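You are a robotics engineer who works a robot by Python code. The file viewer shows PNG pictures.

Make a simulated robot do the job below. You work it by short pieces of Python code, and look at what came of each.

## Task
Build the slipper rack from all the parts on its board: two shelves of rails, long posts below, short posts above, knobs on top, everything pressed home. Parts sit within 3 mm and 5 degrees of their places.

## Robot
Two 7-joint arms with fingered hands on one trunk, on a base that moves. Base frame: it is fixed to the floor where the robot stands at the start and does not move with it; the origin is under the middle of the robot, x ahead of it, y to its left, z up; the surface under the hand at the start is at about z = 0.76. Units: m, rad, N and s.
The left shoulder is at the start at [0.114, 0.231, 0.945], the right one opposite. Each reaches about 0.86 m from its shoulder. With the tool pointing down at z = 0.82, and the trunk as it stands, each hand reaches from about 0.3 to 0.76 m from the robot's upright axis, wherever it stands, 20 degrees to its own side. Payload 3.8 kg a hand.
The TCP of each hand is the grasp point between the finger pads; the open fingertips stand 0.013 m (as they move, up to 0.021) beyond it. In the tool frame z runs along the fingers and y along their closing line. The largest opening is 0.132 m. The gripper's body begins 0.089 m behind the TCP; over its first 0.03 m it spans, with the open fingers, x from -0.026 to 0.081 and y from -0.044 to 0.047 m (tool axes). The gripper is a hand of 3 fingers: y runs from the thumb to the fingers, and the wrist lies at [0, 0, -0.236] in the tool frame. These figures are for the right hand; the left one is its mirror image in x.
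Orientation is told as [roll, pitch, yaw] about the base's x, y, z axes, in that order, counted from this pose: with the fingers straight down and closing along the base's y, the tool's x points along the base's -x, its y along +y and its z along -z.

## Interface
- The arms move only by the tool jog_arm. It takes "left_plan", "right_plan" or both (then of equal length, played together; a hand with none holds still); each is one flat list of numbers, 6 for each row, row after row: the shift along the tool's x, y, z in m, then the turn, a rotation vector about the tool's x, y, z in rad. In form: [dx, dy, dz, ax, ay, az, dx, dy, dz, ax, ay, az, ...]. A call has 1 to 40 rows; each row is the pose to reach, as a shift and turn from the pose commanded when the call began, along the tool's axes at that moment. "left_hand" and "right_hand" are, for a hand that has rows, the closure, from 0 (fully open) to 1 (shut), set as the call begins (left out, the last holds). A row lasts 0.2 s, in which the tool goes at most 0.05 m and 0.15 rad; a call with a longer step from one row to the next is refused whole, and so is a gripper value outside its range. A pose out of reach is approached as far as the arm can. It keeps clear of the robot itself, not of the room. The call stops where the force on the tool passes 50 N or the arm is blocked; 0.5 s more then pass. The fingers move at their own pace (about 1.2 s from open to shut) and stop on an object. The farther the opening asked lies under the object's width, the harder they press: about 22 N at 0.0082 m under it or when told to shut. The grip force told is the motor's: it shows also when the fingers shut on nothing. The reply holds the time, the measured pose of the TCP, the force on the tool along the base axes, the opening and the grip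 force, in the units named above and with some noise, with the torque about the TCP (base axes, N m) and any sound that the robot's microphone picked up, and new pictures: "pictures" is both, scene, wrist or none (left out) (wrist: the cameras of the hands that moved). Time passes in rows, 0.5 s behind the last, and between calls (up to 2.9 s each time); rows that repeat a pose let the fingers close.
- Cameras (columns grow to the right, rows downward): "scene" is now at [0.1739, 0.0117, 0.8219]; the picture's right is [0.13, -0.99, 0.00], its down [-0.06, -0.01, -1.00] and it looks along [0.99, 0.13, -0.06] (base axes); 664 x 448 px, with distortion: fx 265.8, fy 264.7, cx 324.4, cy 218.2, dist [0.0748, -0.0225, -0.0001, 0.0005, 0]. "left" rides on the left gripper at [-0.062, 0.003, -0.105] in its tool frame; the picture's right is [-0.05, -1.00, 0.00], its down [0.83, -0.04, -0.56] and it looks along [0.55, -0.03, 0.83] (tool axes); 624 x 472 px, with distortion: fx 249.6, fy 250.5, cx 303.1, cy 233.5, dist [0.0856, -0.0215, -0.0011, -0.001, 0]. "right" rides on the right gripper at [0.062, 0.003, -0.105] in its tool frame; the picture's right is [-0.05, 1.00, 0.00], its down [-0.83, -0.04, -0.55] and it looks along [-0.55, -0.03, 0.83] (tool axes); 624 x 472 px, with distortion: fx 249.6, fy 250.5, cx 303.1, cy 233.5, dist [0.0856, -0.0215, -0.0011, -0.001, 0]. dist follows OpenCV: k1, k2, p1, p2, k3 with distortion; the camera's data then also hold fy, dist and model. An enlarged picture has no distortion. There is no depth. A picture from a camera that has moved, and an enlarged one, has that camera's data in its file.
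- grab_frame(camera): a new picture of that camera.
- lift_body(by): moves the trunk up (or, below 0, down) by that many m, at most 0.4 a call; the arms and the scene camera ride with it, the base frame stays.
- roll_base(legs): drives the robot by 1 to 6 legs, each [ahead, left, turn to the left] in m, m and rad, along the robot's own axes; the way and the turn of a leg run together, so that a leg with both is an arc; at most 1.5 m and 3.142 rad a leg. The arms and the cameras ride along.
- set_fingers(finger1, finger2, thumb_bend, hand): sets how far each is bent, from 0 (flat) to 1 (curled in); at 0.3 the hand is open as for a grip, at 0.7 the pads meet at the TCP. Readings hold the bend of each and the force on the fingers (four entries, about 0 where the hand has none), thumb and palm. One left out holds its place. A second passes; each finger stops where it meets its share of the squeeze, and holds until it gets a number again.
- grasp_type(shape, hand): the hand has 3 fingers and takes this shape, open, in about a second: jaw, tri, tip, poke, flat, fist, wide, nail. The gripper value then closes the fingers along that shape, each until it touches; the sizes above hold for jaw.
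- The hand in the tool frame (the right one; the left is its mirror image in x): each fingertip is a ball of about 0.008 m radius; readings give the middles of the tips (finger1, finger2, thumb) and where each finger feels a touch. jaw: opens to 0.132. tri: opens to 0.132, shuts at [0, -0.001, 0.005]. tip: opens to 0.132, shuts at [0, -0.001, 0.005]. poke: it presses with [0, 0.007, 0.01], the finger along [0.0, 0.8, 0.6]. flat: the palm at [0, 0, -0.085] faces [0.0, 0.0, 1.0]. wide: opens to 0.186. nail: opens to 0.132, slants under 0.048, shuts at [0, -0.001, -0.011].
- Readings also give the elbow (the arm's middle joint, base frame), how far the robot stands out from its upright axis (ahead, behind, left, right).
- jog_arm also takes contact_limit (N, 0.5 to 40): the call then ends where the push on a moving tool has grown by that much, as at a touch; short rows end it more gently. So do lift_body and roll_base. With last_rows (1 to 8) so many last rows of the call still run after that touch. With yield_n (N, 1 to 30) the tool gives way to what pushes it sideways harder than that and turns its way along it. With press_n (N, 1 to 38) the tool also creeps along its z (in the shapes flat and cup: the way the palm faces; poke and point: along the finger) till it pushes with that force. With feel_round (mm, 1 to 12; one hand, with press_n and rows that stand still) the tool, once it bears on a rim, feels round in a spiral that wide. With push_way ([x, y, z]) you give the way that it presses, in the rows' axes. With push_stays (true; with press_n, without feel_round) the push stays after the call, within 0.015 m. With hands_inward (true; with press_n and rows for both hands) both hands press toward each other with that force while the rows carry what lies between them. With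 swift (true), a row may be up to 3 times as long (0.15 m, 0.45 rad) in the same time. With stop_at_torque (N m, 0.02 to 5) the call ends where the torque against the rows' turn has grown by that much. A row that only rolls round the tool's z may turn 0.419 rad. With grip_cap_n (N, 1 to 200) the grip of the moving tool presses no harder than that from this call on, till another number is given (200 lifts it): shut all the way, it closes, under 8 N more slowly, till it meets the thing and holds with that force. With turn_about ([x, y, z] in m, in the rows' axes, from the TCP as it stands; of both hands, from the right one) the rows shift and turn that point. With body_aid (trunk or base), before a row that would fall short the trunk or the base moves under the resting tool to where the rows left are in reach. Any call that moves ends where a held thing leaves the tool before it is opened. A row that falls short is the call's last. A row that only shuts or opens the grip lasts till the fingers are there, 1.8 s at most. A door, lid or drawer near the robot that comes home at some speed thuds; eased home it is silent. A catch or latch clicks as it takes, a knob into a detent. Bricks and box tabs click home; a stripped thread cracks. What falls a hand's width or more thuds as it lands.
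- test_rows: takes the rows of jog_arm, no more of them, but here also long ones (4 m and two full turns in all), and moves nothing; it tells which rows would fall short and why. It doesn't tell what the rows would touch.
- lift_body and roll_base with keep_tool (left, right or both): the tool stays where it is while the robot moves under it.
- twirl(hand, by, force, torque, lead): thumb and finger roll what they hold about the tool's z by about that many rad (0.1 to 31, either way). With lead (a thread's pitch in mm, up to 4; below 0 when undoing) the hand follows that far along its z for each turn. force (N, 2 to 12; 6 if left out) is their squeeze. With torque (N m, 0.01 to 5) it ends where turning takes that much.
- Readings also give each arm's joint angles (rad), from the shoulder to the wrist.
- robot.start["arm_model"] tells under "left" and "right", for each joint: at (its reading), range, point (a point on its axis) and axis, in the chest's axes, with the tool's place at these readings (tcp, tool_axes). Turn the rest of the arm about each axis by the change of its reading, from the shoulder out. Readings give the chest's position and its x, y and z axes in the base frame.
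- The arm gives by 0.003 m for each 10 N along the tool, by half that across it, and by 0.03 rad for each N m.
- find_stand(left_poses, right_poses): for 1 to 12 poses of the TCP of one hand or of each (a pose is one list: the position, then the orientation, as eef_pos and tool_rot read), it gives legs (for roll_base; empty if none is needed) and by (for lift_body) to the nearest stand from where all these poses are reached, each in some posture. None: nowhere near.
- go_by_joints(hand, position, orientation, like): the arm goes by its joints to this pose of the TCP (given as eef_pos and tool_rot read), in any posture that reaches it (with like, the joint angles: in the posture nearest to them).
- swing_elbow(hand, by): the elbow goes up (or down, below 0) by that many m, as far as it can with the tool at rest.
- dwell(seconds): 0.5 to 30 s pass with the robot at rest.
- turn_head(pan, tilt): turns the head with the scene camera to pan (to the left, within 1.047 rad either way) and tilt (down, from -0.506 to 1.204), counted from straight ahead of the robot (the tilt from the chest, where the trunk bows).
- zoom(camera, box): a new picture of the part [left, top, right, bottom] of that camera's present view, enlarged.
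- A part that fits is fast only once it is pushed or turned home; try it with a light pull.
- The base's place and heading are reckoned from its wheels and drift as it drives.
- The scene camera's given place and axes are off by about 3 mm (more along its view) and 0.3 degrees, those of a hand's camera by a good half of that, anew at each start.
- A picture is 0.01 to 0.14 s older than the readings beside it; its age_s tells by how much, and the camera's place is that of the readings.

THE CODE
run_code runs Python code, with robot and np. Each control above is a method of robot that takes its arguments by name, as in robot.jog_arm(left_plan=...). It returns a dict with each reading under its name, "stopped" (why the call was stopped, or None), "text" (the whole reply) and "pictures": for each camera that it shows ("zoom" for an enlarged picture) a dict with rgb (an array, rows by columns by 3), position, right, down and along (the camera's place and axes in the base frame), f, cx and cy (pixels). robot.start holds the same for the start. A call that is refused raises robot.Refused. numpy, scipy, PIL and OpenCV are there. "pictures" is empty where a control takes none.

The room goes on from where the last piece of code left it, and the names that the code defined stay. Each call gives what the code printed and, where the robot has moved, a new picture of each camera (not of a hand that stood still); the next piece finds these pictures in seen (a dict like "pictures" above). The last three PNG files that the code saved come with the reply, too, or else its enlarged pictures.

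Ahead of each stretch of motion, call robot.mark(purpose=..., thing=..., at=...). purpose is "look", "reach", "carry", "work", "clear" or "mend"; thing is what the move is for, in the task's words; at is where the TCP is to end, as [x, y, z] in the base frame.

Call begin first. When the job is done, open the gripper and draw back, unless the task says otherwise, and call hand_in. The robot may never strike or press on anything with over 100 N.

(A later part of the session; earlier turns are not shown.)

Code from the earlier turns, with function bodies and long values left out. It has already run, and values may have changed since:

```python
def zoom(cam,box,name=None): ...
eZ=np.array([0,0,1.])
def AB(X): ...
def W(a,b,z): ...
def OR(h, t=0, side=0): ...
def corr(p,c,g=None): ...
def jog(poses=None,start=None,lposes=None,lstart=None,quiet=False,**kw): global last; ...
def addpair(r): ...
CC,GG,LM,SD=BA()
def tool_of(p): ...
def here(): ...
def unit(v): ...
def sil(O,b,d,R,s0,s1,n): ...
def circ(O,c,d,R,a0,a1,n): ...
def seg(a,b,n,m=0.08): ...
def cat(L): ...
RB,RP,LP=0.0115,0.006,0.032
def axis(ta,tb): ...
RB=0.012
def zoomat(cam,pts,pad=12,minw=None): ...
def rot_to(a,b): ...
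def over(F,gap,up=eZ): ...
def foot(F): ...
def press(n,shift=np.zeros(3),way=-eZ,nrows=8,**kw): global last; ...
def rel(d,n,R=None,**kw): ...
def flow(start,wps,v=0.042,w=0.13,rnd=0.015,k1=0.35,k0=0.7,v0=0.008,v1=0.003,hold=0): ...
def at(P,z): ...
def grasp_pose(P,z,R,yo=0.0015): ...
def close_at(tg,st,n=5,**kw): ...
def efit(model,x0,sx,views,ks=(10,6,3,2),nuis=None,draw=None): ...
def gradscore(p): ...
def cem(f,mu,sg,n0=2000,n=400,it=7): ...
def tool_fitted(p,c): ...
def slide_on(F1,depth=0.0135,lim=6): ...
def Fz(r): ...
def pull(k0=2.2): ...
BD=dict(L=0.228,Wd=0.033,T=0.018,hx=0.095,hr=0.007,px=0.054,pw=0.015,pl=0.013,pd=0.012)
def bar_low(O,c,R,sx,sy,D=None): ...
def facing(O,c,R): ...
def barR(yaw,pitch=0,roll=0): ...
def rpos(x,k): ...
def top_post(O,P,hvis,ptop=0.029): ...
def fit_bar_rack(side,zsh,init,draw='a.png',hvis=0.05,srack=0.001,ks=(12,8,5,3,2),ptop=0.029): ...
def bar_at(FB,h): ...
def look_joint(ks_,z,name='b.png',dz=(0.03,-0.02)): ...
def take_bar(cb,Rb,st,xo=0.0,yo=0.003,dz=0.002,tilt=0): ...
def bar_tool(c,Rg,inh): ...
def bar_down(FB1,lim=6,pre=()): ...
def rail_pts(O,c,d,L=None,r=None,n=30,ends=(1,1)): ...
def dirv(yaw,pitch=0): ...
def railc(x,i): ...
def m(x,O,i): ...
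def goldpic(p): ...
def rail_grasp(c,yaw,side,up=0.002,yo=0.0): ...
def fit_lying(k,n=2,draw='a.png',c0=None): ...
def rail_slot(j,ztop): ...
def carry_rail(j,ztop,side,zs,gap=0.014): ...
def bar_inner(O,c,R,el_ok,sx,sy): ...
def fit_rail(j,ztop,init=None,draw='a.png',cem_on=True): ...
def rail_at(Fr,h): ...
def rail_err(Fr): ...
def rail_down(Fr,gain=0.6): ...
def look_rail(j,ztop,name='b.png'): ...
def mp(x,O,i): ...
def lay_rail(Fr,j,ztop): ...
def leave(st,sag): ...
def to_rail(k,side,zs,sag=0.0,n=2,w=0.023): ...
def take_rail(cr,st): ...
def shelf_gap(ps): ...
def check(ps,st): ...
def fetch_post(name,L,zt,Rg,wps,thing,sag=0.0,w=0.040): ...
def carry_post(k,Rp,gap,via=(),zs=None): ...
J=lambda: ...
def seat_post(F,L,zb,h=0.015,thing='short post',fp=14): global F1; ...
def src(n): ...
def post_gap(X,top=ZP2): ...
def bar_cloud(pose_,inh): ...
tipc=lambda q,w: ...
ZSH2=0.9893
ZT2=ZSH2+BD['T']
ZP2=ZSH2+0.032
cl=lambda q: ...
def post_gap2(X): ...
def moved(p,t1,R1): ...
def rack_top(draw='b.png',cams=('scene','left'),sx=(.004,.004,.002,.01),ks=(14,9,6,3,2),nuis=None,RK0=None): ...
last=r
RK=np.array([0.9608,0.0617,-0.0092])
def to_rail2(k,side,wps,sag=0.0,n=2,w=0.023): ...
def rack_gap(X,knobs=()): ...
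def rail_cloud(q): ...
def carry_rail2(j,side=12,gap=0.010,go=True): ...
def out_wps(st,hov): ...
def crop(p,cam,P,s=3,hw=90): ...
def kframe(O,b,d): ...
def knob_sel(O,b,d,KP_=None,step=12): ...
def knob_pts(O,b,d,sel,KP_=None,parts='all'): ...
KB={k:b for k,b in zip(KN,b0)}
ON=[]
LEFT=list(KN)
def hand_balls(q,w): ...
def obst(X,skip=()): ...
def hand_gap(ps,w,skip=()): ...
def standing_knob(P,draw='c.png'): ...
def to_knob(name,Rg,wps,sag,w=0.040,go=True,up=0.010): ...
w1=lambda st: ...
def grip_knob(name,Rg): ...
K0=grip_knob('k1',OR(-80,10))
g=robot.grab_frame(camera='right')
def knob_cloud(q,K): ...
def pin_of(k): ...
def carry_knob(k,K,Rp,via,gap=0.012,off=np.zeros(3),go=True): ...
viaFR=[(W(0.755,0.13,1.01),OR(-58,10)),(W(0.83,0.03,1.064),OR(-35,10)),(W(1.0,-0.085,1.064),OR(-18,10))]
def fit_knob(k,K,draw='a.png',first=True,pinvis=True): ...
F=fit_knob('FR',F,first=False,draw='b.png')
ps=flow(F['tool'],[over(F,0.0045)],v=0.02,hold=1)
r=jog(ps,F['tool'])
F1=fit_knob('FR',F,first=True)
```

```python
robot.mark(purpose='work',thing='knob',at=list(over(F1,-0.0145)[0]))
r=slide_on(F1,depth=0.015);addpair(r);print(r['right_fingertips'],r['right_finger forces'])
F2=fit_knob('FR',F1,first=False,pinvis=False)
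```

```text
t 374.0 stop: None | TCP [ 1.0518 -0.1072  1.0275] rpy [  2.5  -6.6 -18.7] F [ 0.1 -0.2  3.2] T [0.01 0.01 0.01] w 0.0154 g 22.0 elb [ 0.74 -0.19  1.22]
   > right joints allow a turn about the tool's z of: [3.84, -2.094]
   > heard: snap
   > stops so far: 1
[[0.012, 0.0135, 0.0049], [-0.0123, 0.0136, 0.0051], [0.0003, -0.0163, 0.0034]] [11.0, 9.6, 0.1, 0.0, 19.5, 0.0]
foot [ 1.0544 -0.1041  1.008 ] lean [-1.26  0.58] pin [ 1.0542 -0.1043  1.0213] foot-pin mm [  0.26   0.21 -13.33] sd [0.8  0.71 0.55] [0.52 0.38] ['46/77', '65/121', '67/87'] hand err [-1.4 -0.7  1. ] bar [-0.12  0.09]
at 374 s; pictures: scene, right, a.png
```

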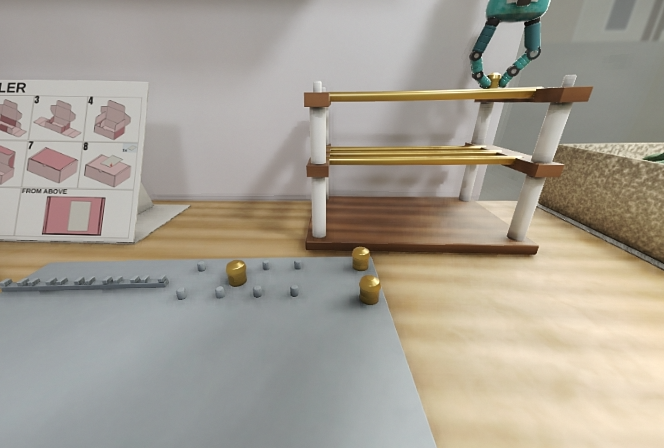

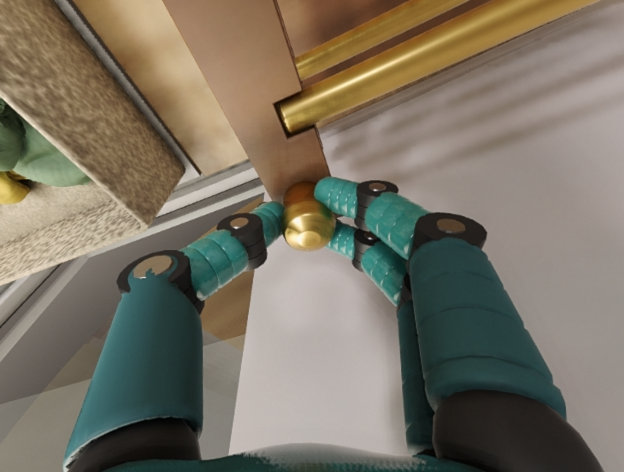

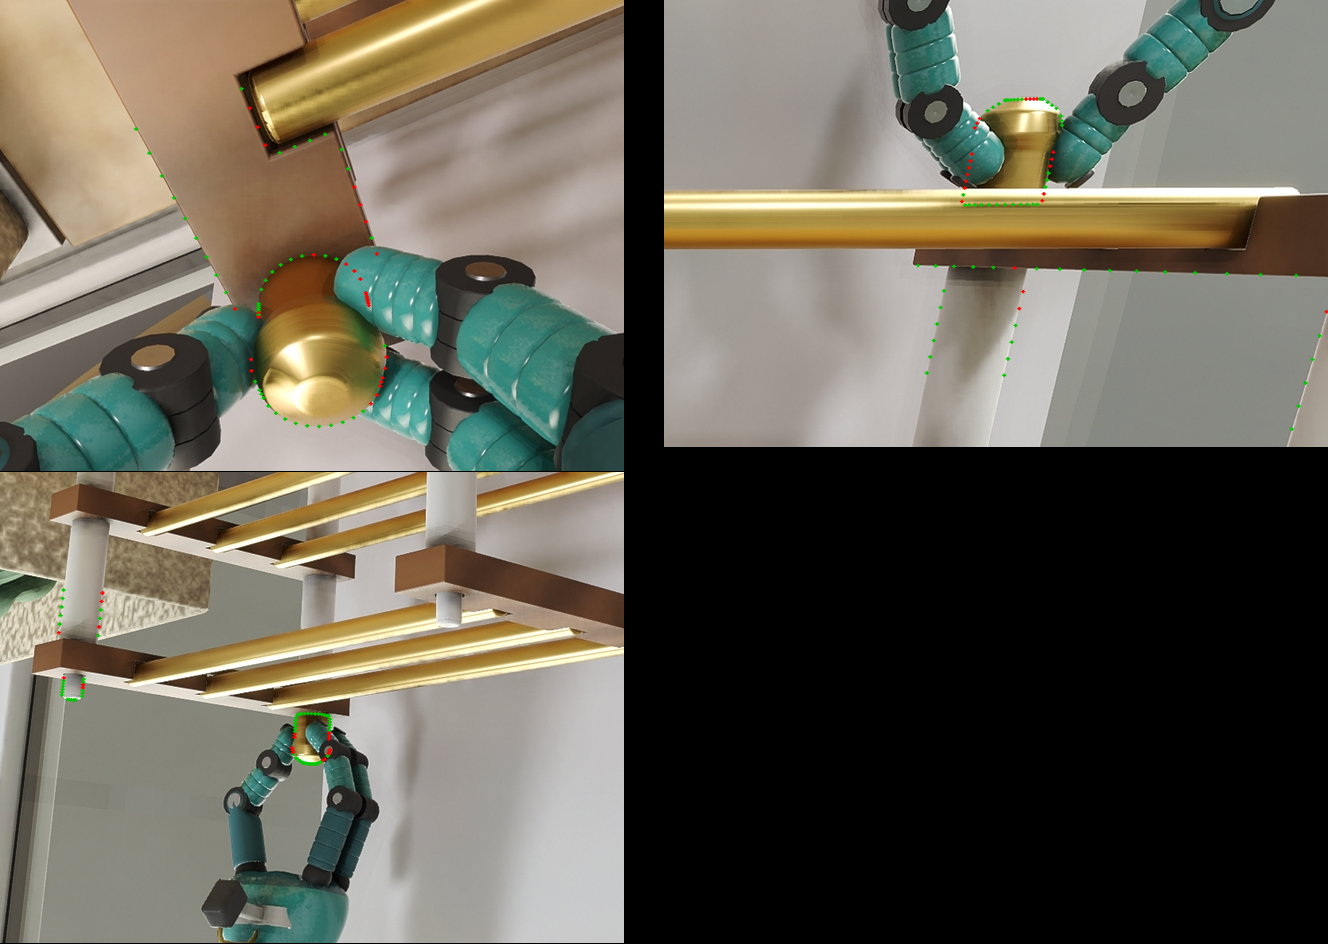

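```python
def home_knob(k,F1):
    r=press(12,nrows=5);Fa=fit_knob(k,F1,first=False,pinvis=False,draw=None)
    f=pull(1.9);Fb=fit_knob(k,Fa,first=False,pinvis=False,draw='b.png')
    print('pull',f,'rise mm',((Fb['b']-Fb['pin'])[2]-(Fa['b']-Fa['pin'])[2])*1000,'snap' in r['text'])
    return f
f=home_knob('FR',F2)
```

```text
t 375.4 stop: None | TCP [ 1.0513 -0.1084  1.0266] rpy [  2.8  -7.  -18.8] F [ 0.  -0.9 11.2] T [-0.03  0.01  0.01] w 0.0162 g 22.3 elb [ 0.73 -0.19  1.22]
   > right joints allow a turn about the tool's z of: [3.84, -2.094]
   > stops so far: 1
   mean F [0.8, -1.66, 9.97] moved mm [ 0.5  0.5 -1.4] fingers [12.1, 11.4, 0.0, 0.0, 22.2, 0.0]
foot [ 1.0537 -0.1037  1.0079] lean [ 0.37 -0.1 ] pin [ 1.0544 -0.1043  1.0214] foot-pin mm [ -0.67   0.59 -13.47] sd [0.83 0.71 0.55] [0.67 0.42] ['49/77', '66/121', '66/87'] hand err [-1.1 -0.3  0.9] bar [0.06 0.26]
t 376.2 stop: None | TCP [ 1.0528 -0.1066  1.0258] rpy [  2.6  -6.5 -18.7] F [ 0.4 -0.5 -0.7] T [-0.03  0.04  0.01] w 0.016 g 22.0 elb [ 0.74 -0.18  1.22]
   > right joints allow a turn about the tool's z of: [3.84, -2.094]
   > stops so far: 1
t 376.8 stop: None | TCP [ 1.053  -0.1064  1.0261] rpy [  2.6  -6.5 -18.7] F [-0.2  0.3 -6.1] T [ 0.01  0.08 -0.03] w 0.0159 g 22.0 elb [ 0.74 -0.18  1.22]
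   > right joints allow a turn about the tool's z of: [3.84, -2.094]
   > stops so far: 1
foot [ 1.0544 -0.104   1.0081] lean [-2.05  0.82] pin [ 1.0543 -0.1043  1.0216] foot-pin mm [  0.06   0.32 -13.42] sd [0.8  0.7  0.55] [0.52 0.38] ['50/77', '63/121', '66/87'] hand err [-0.8 -0.1  0.9] bar [-0.18  0.29]
pull -6.1 rise mm 0.05197232657661033 False
at 377 s; pictures: scene, b.png
```

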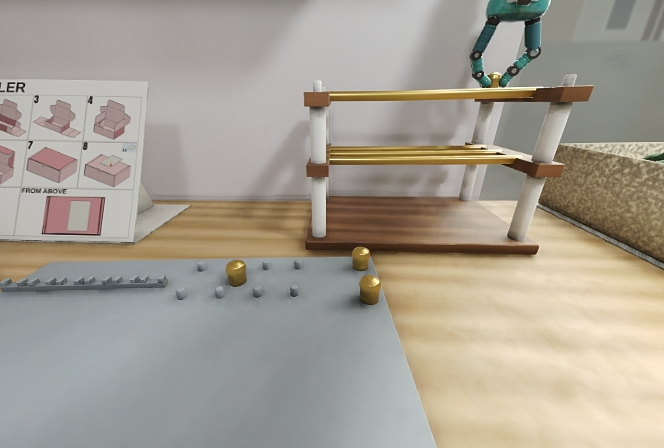

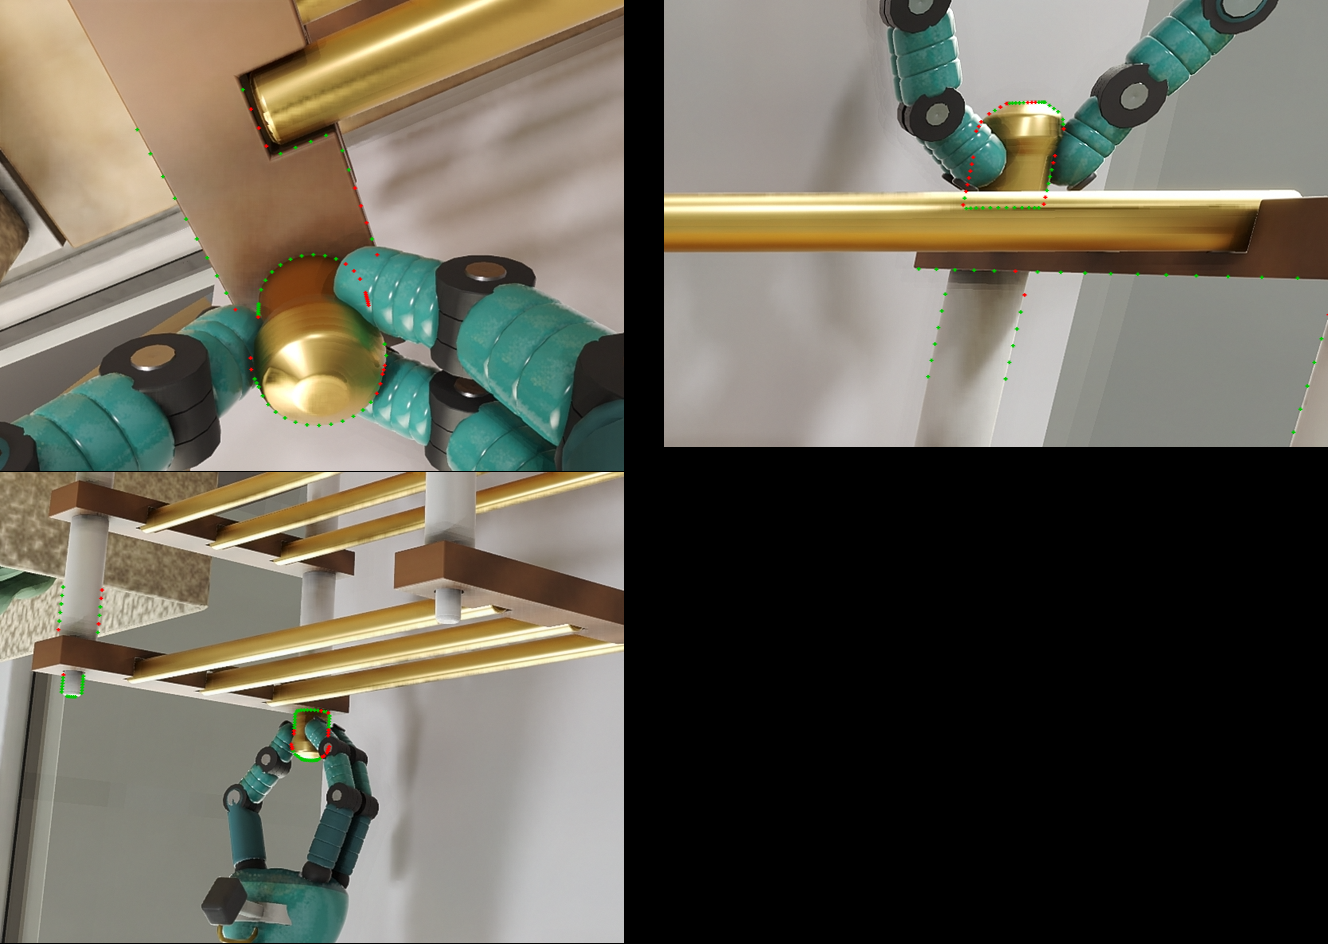

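```python
ON.append('FR');ZG=0.0155;Rg4=OR(-5,16)
w4=lambda st:[(at(st[0],1.068),st[1]),(W(0.83,0.07,1.055),OR(-10,14)),(W(0.752,0.27,0.95),Rg4)]
to_knob('k4',Rg4,w4,-0.003,w=0.042,go=False)
```

```text
26 shelf 0.047 [0.007, 0.007, 0.007, 0.008, 0.016, 0.032, 0.039, 0.039, 0.034, 0.037, 0.048, 0.06, 0.043, 0.026, 0.036, 0.055, 0.086, 0.087, 0.069, 0.04, 0.019, 0.009, 0.007, 0.007, 0.007, 0.007, 0.007]
at 377 s; pictures: scene
```

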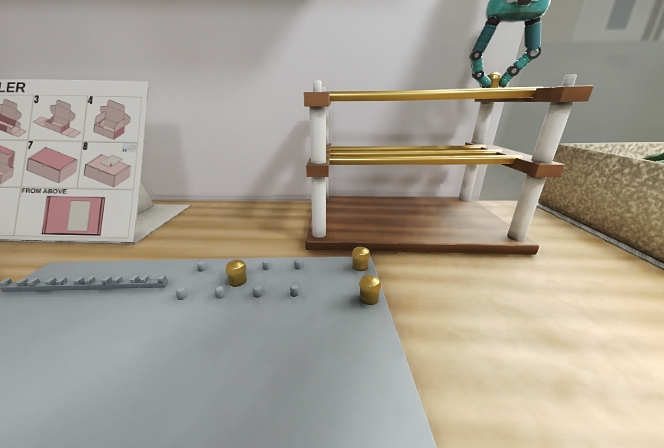

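```python
b,st=to_knob('k4',Rg4,w4,-0.003,w=0.042)
print(st[1].T@(b+ZG*eZ-st[0]),last['right_finger forces'])
```

```text
26 shelf 0.047 [0.007, 0.007, 0.007, 0.008, 0.016, 0.032, 0.039, 0.039, 0.034, 0.037, 0.048, 0.06, 0.043, 0.026, 0.036, 0.055, 0.086, 0.087, 0.069, 0.04, 0.019, 0.009, 0.007, 0.007, 0.007, 0.007, 0.007]
t 382.1 stop: None | TCP [0.75   0.3341 0.7954] rpy [  0.1 -15.9  -5. ] F [ 0.5 -0.5  0.8] T [ 0.01 -0.03  0.01] w 0.0423 g 0.0 elb [0.81 0.07 1.08]
   > right joints allow a turn about the tool's z of: [2.618, -3.665]
   > stops so far: 1
knob [0.7509 0.3344 0.7672] off mm [ 0.9 -0.5 -0.4] [0.0002 0.     0.0002] ['47/50']
[0.0009 0.0016 0.0119] [0.0, 0.0, 0.1, 0.0, 0.0, 0.0]
at 382 s; pictures: scene, right, c.png
```

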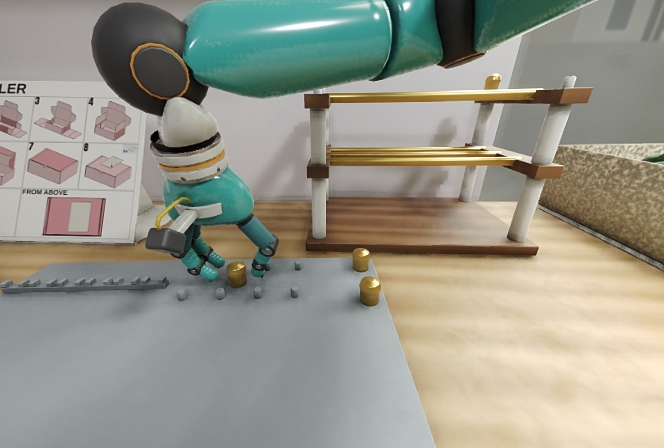

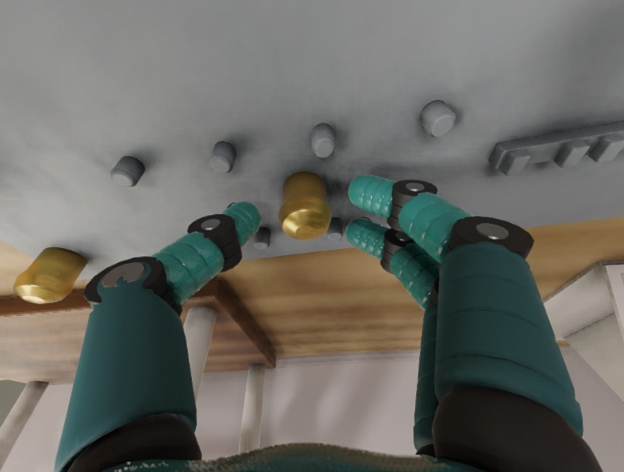

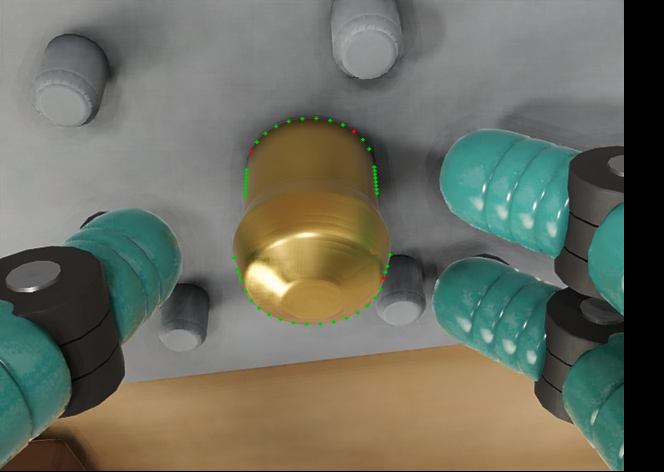

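```python
def grip_knob(name,Rg):
    b,st=standing_knob(KB[name],draw=None);print('in tool',st[1].T@(b+ZG*eZ-st[0]))
    tg=grasp_pose(b,b[2]+ZG,Rg,0.002)
    r=jog(flow(st,[tg],v=0.005,v0=0.004,v1=0.002),st,contact_limit=5);addpair(r)
    b,st=standing_knob(KB[name]);e=st[1].T@(b+ZG*eZ-st[0]);print('in tool',e,r['right_finger forces'])
    tg=grasp_pose(b,b[2]+ZG,st[1],0.002);d=tg[0]-st[0]
    if np.linalg.norm(d)>0.005: raise RuntimeError('large error')
    r=close_at((st[0]+0.8*d,st[1]),st,n=5);addpair(r)
    b,st=standing_knob(KB[name]);LEFT.remove(name)
    return dict(bt=st[1].T@(b-st[0]),dt=st[1].T@eZ)
K0=grip_knob('k4',Rg4);print(K0)
RpFL=OR(0,16);viaFL=[(W(0.77,0.32,0.99),OR(-3,16)),(W(0.84,0.305,1.04),RpFL),(W(0.98,0.275,1.044),RpFL)]
carry_knob('FL',K0,RpFL,viaFL,gap=0.005,off=W(-0.014,0.014,0),go=False)
```

```text
knob [0.7509 0.3344 0.7671] off mm [ 0.9 -0.5 -0.4] [0.0002 0.     0.0002] ['45/50']
in tool [0.0009 0.0016 0.0119]
t 383.0 stop: None | TCP [0.7489 0.3323 0.7894] rpy [  0.1 -16.   -5. ] F [-0.3 -0.1  0.5] T [ 0.    0.   -0.02] w 0.0423 g 0.2 elb [0.81 0.07 1.07]
   > right joints allow a turn about the tool's z of: [2.618, -3.84]
   > stops so far: 1
knob [0.7517 0.3351 0.7678] off mm [1.7 0.3 0.2] [0.0002 0.     0.0002] ['47/50']
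in tool [-0.0003  0.0027  0.0057] [0.0, 0.0, 0.1, 0.0, 0.0, 0.0]
t 385.0 stop: None | TCP [0.7496 0.333  0.7886] rpy [  0.1 -16.   -5. ] F [-0.1  0.1  0.3] T [-0.02  0.02  0.02] w 0.0168 g 22.1 elb [0.81 0.07 1.07]
   > right joints allow a turn about the tool's z of: [2.618, -3.84]
   > stops so far: 1
   tips [[0.0114, 0.0149, 0.0045], [-0.0118, 0.017, 0.0052], [-0.0001, -0.014, 0.0039]] [10.1, 9.4, 0.1, 0.1, 20.3, 0.1]
knob [0.7499 0.3381 0.7695] off mm [-0.2  3.3  2. ] [0.0003 0.0001 0.0003] ['16/50']
{'bt': array([0.0052, 0.0048, 0.0182]), 'dt': array([-0.2754, -0.0005, -0.9613])}
20 shelf 0.021 hand [0.108, 0.109, 0.11, 0.108, 0.096, 0.093, 0.082, 0.061, 0.039, 0.033, 0.032, 0.027, 0.023, 0.022, 0.022, 0.016, 0.012, 0.01, 0.01, 0.01] knob [0.138, 0.138, 0.138, 0.138, 0.12, 0.109, 0.109, 0.085, 0.062, 0.052, 0.044, 0.037, 0.029, 0.02, 0.019, 0.017, 0.011, 0.007, 0.006, 0.006]
at 385 s; pictures: scene, right, c.png
```

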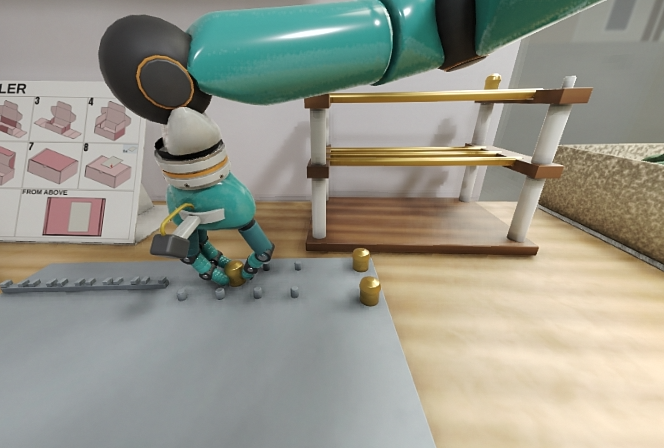

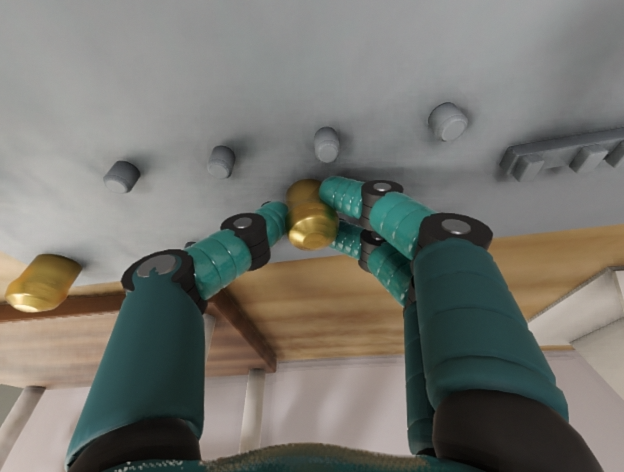

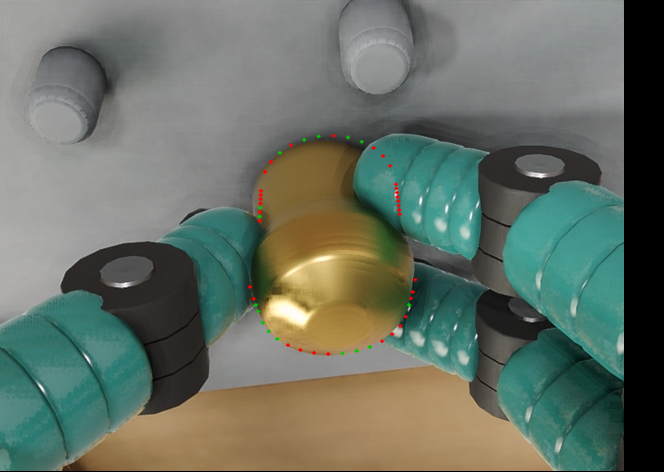

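```python
def inhand_knob(K,draw='c.png'):
    ph=zoom('right',[235,130,375,290]);t,R=tool_of(ph);b,d=t+R@K['bt'],R@K['dt']
    V=[(ph,'right')]+[(zoomat(c,[b+0.016*d]),c) for c in('scene','left')];qs=[corr(p,CC[c]) for p,c in V]
    sels=[knob_sel(q['position'],b,d) for q in qs];da=AB(d);scs=[gradscore(p) for p,_ in V];m0=b+0.016*d
    def bd(v): dd=axis(v[3],v[4]);return W(*v[:3])-0.016*dd,dd
    def score(v):
        tot=0
        for i in range(3):
            X,T=knob_pts(qs[i]['position'],*bd(v),sels[i]);tot+=scs[i](qs[i],X+(W(*v[5:8]) if i==1 else W(*v[8:11]) if i==2 else 0),T)*(2 if i==0 else 1)
        return tot
    v=cem(score,np.r_[AB(m0),da[0]/da[2],da[1]/da[2],np.zeros(6)],[.0015,.0015,.0015,.06,.06]+[.0012]*6,n0=2000,n=300,it=8)
    x,sd,stt,cs=efit(lambda x,O,i:knob_pts(O,*bd(x),sels[i]),v[:5],[.002,.002,.002,.05,.05],V,ks=(8,5,3,2,2),draw=draw)
    b,d=bd(x);tf,Rf=tool_fitted(ph,cs[0]);print('foot',AB(b),'lean',np.degrees(x[3:]).round(1),np.degrees(sd[3:]).round(1),stt)
    return dict(bt=Rf.T@(b-tf),dt=Rf.T@d)
K1=inhand_knob(dict(bt=np.array([0.0045,0.0035,0.0205]),dt=K0['dt']));print(K1)
```

```text
foot [0.7524 0.3366 0.7681] lean [-2.7  4.6] [1.  0.4] ['29/50', '31/56', '18/50']
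{'bt': array([0.0034, 0.003 , 0.0194]), 'dt': array([-0.2223,  0.0758, -0.972 ])}
at 385 s; pictures: c.png
```

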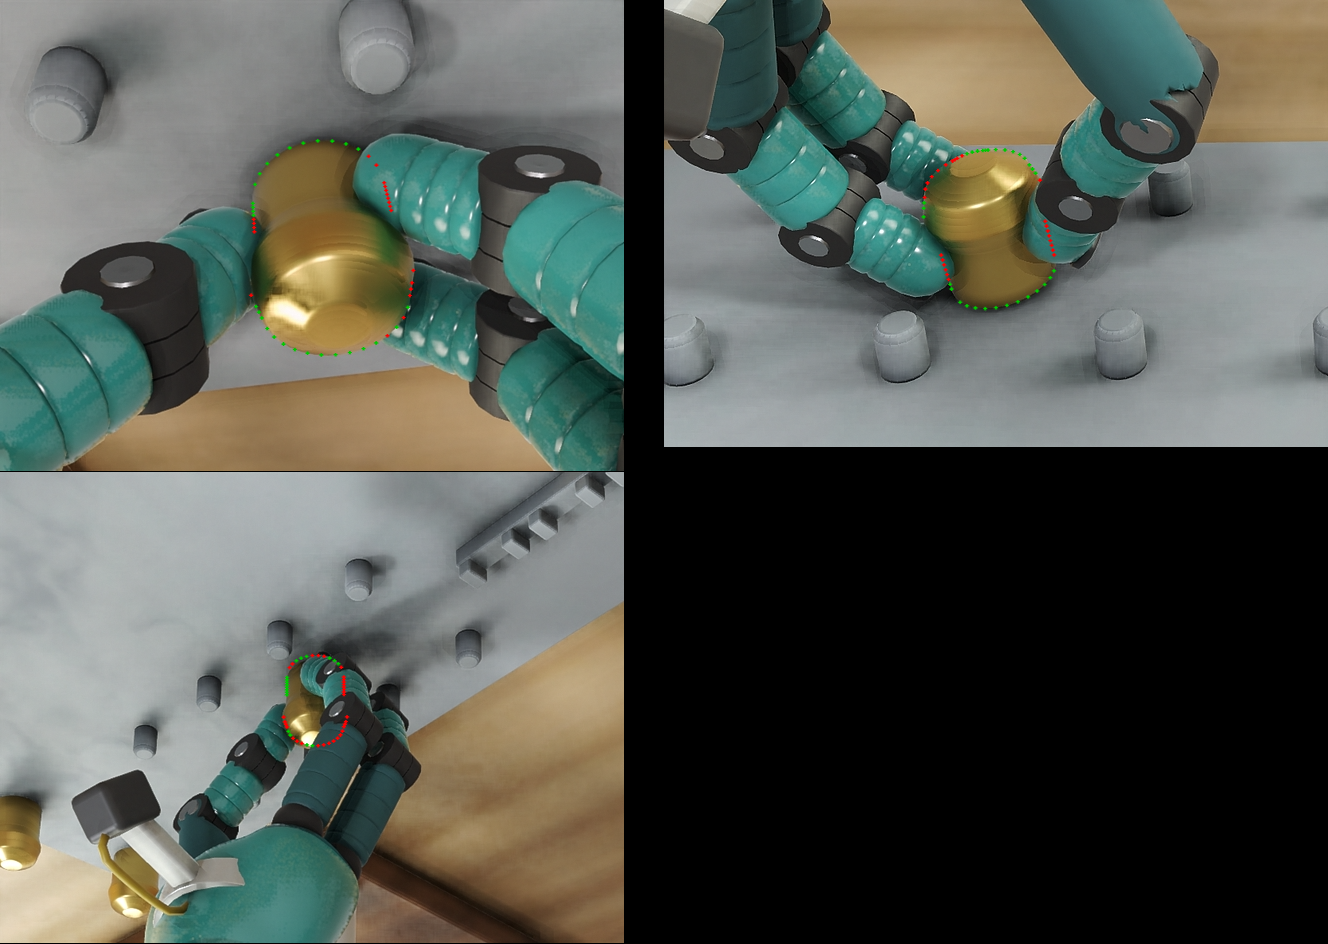

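```python
RpFL=rot_to(OR(0,16)@K1['dt'],eZ)@OR(0,16);viaFL=[(W(0.77,0.32,0.99),RpFL),(W(0.84,0.305,1.04),RpFL),(W(0.98,0.275,1.044),RpFL)]
carry_knob('FL',K1,RpFL,viaFL,gap=0.005,off=W(-0.015,0.015,0))
F=fit_knob('FL',K1)
```

```text
20 shelf 0.018 hand [0.108, 0.109, 0.11, 0.107, 0.096, 0.091, 0.079, 0.058, 0.036, 0.03, 0.031, 0.027, 0.022, 0.021, 0.021, 0.016, 0.012, 0.01, 0.01, 0.01] knob [0.136, 0.136, 0.136, 0.135, 0.118, 0.108, 0.108, 0.085, 0.062, 0.052, 0.044, 0.036, 0.028, 0.02, 0.019, 0.018, 0.012, 0.007, 0.007, 0.007]
t 389.1 stop: None | TCP [1.0406 0.235  1.0476] rpy [  4.3 -12.9  -1.3] F [-0.2  0.3  0.2] T [-0.03  0.01 -0.02] w 0.0164 g 22.3 elb [ 0.81 -0.01  1.19]
   > right joints allow a turn about the tool's z of: [3.491, -2.443]
   > stops so far: 1
[[0.0114, 0.0149, 0.0045], [-0.0118, 0.0159, 0.0047], [-0.0001, -0.014, 0.0039]] [9.9, 9.5, 0.0, 0.1, 19.3, 0.0]
foot [1.042  0.2404 1.0272] lean [-1.7 -1.4] pin [1.0572 0.2258 1.0212] foot-pin mm [-15.19  14.67   6.05] sd [0.74 0.63 0.52] [0.72 0.4 ] ['58/93', '67/110', '112/142'] hand err [-0.3 -0.7  0.3] bar [ 0.17 -0.1 ]
at 389 s; pictures: scene, right, a.png
```

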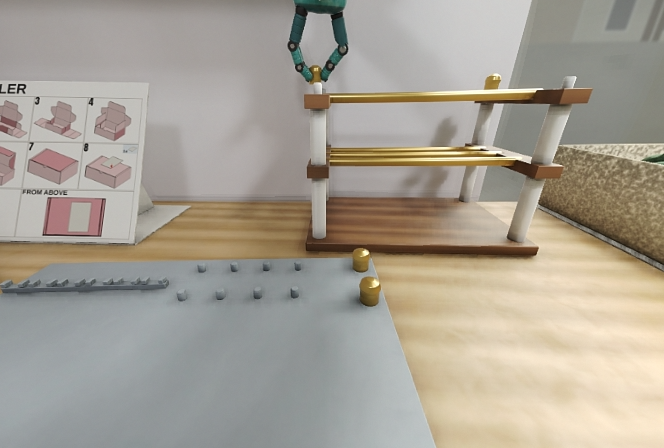

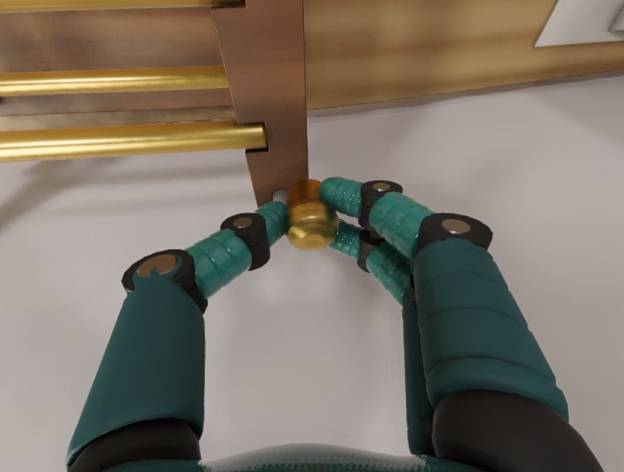

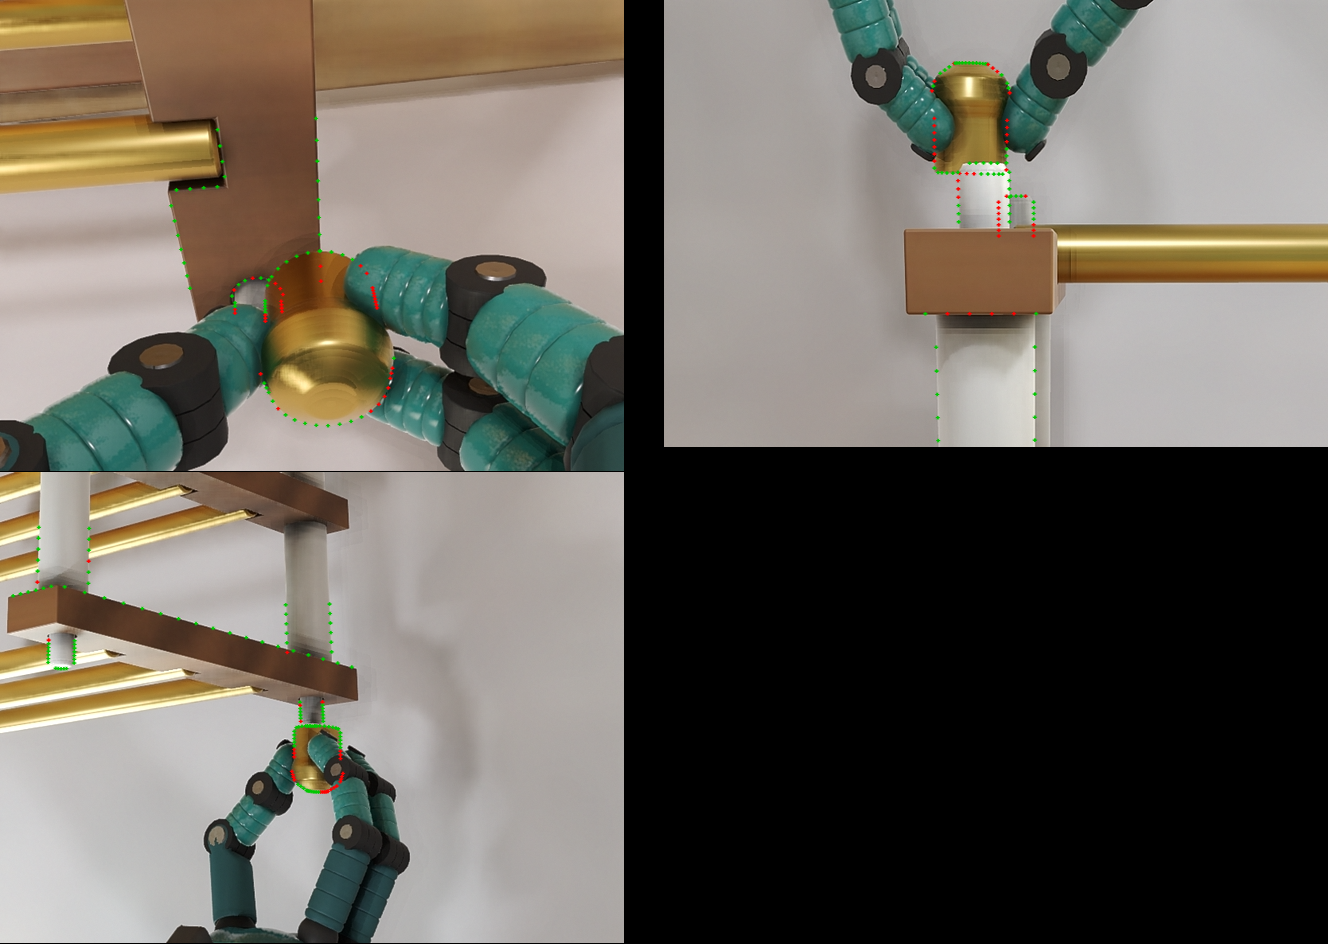

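```python
def soften(F,g=0.6): G=dict(F);G['d']=unit(eZ+g*(F['d']-eZ));return G
ps=flow(F['tool'],[over(soften(F),0.0045)],v=0.012,hold=1);check(ps,F['tool']);print(shelf_gap(ps))
r=jog(ps,F['tool']);addpair(r)
F1=fit_knob('FL',F,first=True)
```

```text
0.017663609287976313
t 390.2 stop: None | TCP [1.0575 0.2205 1.0449] rpy [  3.5 -11.9  -1.1] F [ 0.4  0.4 -0.5] T [-0.02 -0.03  0.01] w 0.0164 g 22.4 elb [ 0.81 -0.    1.19]
   > right joints allow a turn about the tool's z of: [3.665, -2.269]
   > stops so far: 1
foot [1.0577 0.2254 1.0248] lean [-0.16  0.14] pin [1.0571 0.2259 1.0213] foot-pin mm [ 0.55 -0.42  3.55] sd [0.75 0.64 0.52] [0.65 0.42] ['51/77', '65/110', '112/142'] hand err [-0.8 -0.2  1. ] bar [ 0.14 -0.05]
at 390 s; pictures: scene, right, a.png
```

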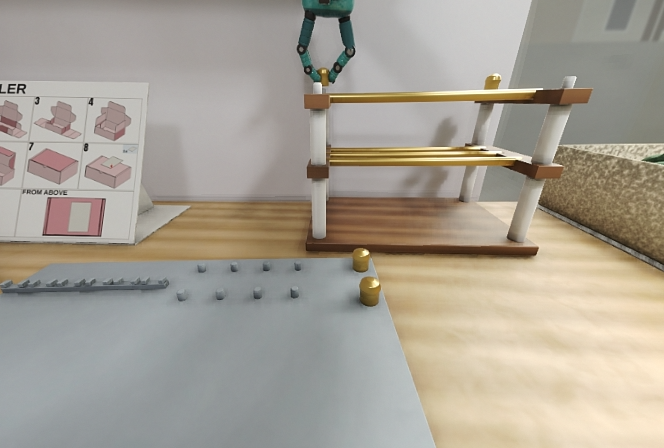

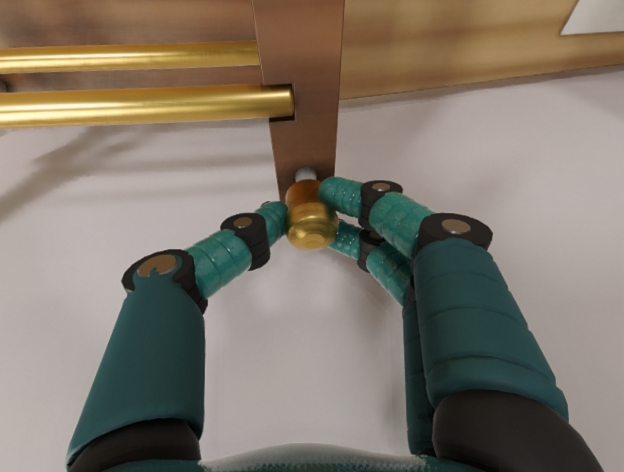

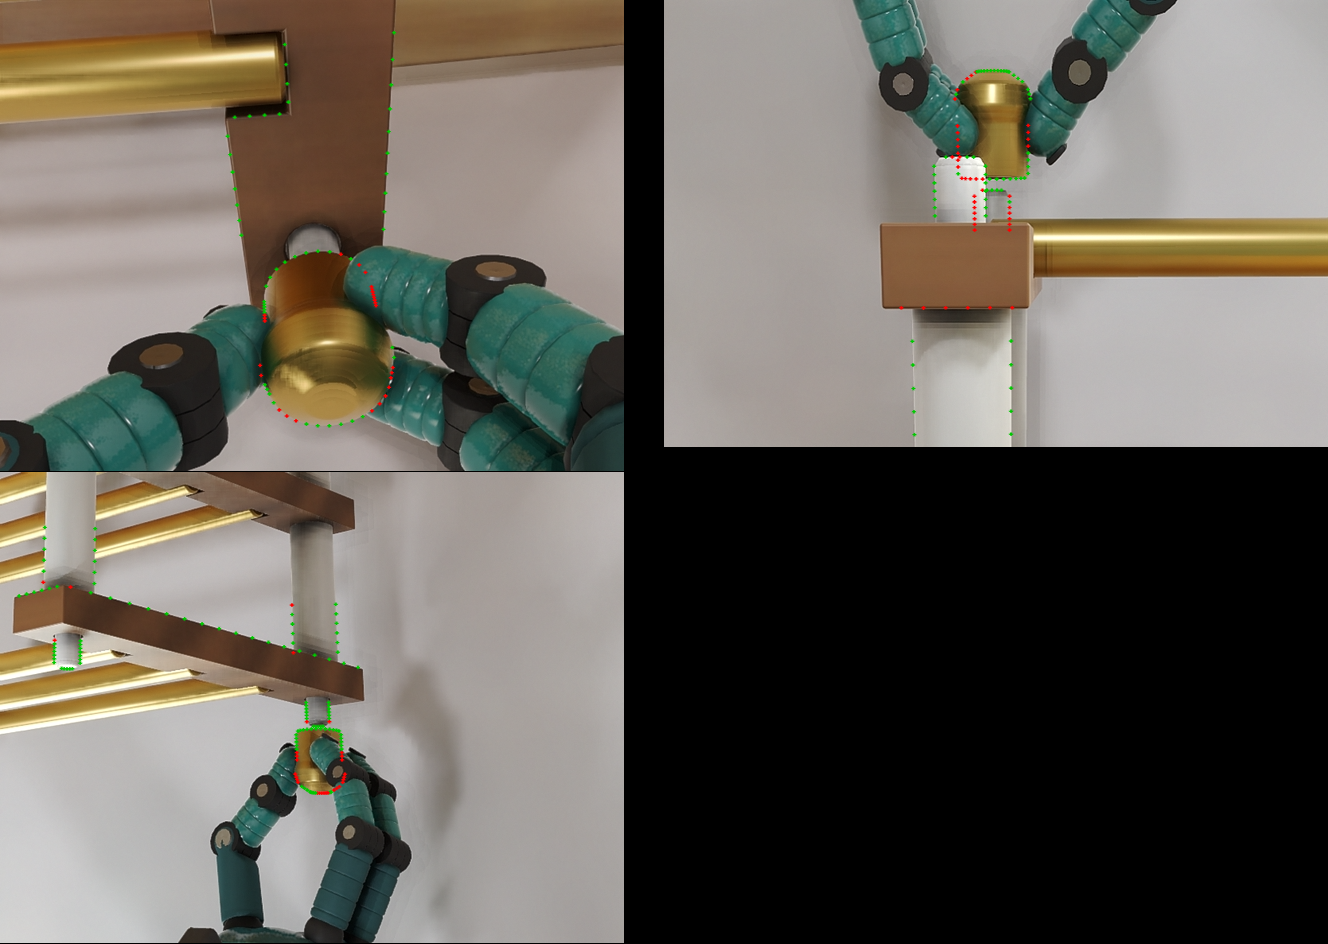

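```python
def pull(k0=1.9):
    f0=Fz(last);r=rel(eZ*(f0+2.5)/k0*1e-3,5);f1=Fz(r)
    for i in range(2):
        if f1<=-1.6: break
        r=rel(eZ*min(0.004,(f1+2.5)/3.0*1e-3),2);f1=Fz(r)
    return f1
def put_knob(k,F1):
    robot.mark(purpose='work',thing='knob',at=list(over(F1,-0.0145)[0]))
    r=slide_on(soften(F1),depth=0.015);addpair(r);snap='snap' in r['text']
    F2=fit_knob(k,F1,first=False,pinvis=False,draw='a.png')
    if (F2['b']-F2['pin'])[2]>-0.010: print('not down');return False
    r=press(12,nrows=5);snap|='snap' in r['text'];Fa=fit_knob(k,F2,first=False,pinvis=False,draw='a.png')
    if not snap: print('no snap');return False
    f=pull(1.9);Fb=fit_knob(k,Fa,first=False,pinvis=False,draw='a.png')
    print('pull',f,'rise mm',((Fb['b']-Fb['pin'])[2]-(Fa['b']-Fa['pin'])[2])*1000);return f<=-1.6
ok=put_knob('FL',F1);print(ok)
```

```text
t 392.4 stop: None | TCP [1.0558 0.2208 1.026 ] rpy [  3.5 -12.   -1.2] F [ 0.8 -0.   4.8] T [-0.07  0.05 -0.02] w 0.0157 g 22.1 elb [ 0.81 -0.01  1.19]
   > right joints allow a turn about the tool's z of: [3.665, -2.269]
   > heard: snap
   > stops so far: 1
foot [1.0568 0.2259 1.0073] lean [-0.18 -0.8 ] pin [1.0572 0.2261 1.0214] foot-pin mm [ -0.45  -0.2  -14.09] sd [0.83 0.65 0.55] [1.15 0.5 ] ['44/77', '47/91', '90/123'] hand err [0.3 0.4 1.3] bar [ 0.11 -0.24]
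t 393.6 stop: None | TCP [1.0573 0.2207 1.0246] rpy [  3.7 -12.3  -1.3] F [ 1.3  0.5 10.6] T [-0.05  0.01  0.  ] w 0.0171 g 21.7 elb [ 0.81 -0.01  1.18]
   > right joints allow a turn about the tool's z of: [3.665, -2.269]
   > stops so far: 1
   mean F [1.05, -0.4, 9.26] moved mm [ 0.5 -0.6 -1.8] fingers [11.8, 11.0, 0.0, 0.1, 22.8, 0.0]
foot [1.0567 0.2259 1.0071] lean [-0.14 -0.78] pin [1.0573 0.226  1.0213] foot-pin mm [ -0.57  -0.08 -14.11] sd [0.83 0.65 0.56] [1.14 0.5 ] ['43/77', '44/91', '92/123'] hand err [0.6 0.2 0.7] bar [ 0.21 -0.19]
t 395.1 stop: None | TCP [1.0571 0.2205 1.0258] rpy [  3.4 -11.9  -1.1] F [0.1 0.1 0.6] T [-0.08  0.05  0.  ] w 0.0172 g 15.1 elb [ 0.81 -0.01  1.18]
   > right joints allow a turn about the tool's z of: [3.665, -2.269]
   > stops so far: 1
t 395.6 stop: None | TCP [1.0566 0.2206 1.0276] rpy [  3.3 -11.8  -1.2] F [ 0.4  0.7 -0.4] T [-0.12  0.   -0.01] w 0.0156 g 15.9 elb [ 0.81 -0.01  1.18]
   > right joints allow a turn about the tool's z of: [3.665, -2.269]
   > stops so far: 1
t 396.5 stop: None | TCP [1.0567 0.2206 1.0275] rpy [  3.3 -11.8  -1.2] F [-0.3 -0.7 -3.4] T [-0.05  0.06 -0.01] w 0.0161 g 21.7 elb [ 0.81 -0.01  1.18]
   > right joints allow a turn about the tool's z of: [3.665, -2.269]
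   > stops so far: 1
foot [1.0575 0.2253 1.0078] lean [ 1.06 -0.  ] pin [1.057  0.2256 1.0216] foot-pin mm [  0.48  -0.28 -13.81] sd [0.79 0.65 0.56] [1.11 0.46] ['44/77', '59/91', '94/123'] hand err [-0.8 -0.7  1.5] bar [-0.42 -0.36]
pull -3.4 rise mm 0.2976655415980467
True
at 396 s; pictures: scene, right, a.png
```

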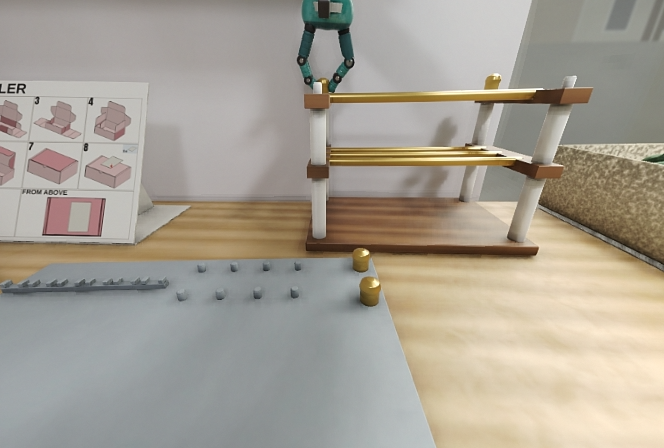

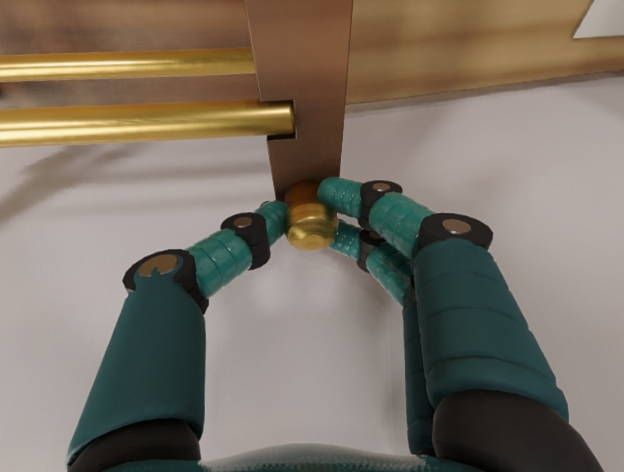

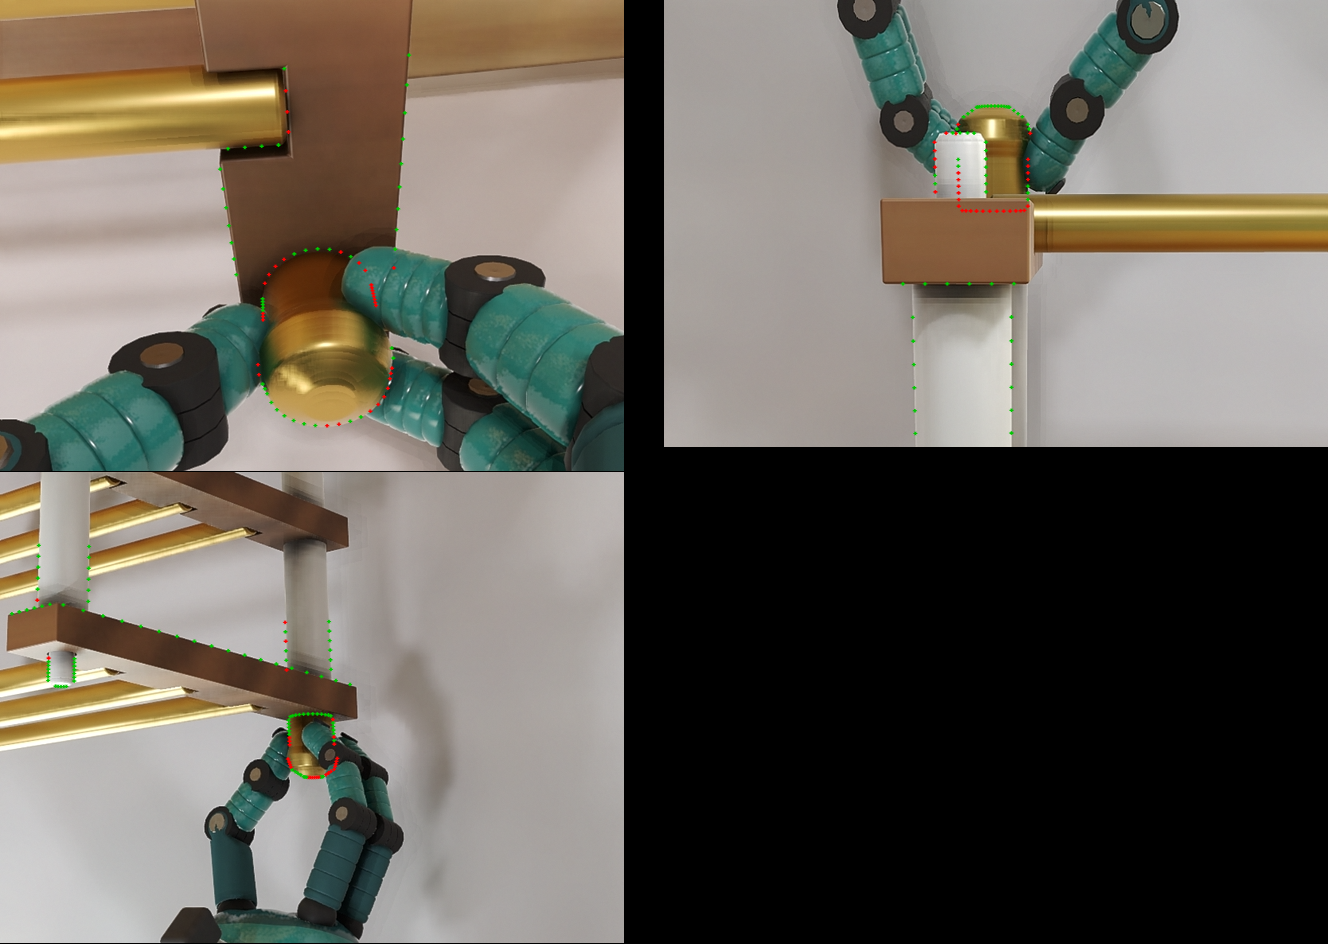

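```python
ON.append('FL');ZG=0.016;Rg3=OR(0,10)
w3=lambda st:[(st[0]+W(-0.012,0.003,0.008),st[1]),(st[0]+W(-0.055,0.003,0.017),st[1]),(W(0.86,0.15,1.045),OR(0,12)),(W(0.785,0.155,1.02),Rg3)]
to_knob('k3',Rg3,w3,-0.0017,w=0.044,go=False)
```

```text
21 shelf 0.018 [0.005, 0.005, 0.005, 0.006, 0.015, 0.021, 0.02, 0.02, 0.027, 0.025, 0.038, 0.038, 0.042, 0.036, 0.04, 0.021, 0.011, 0.008, 0.008, 0.008, 0.008, 0.008]
at 396 s; pictures: scene
```

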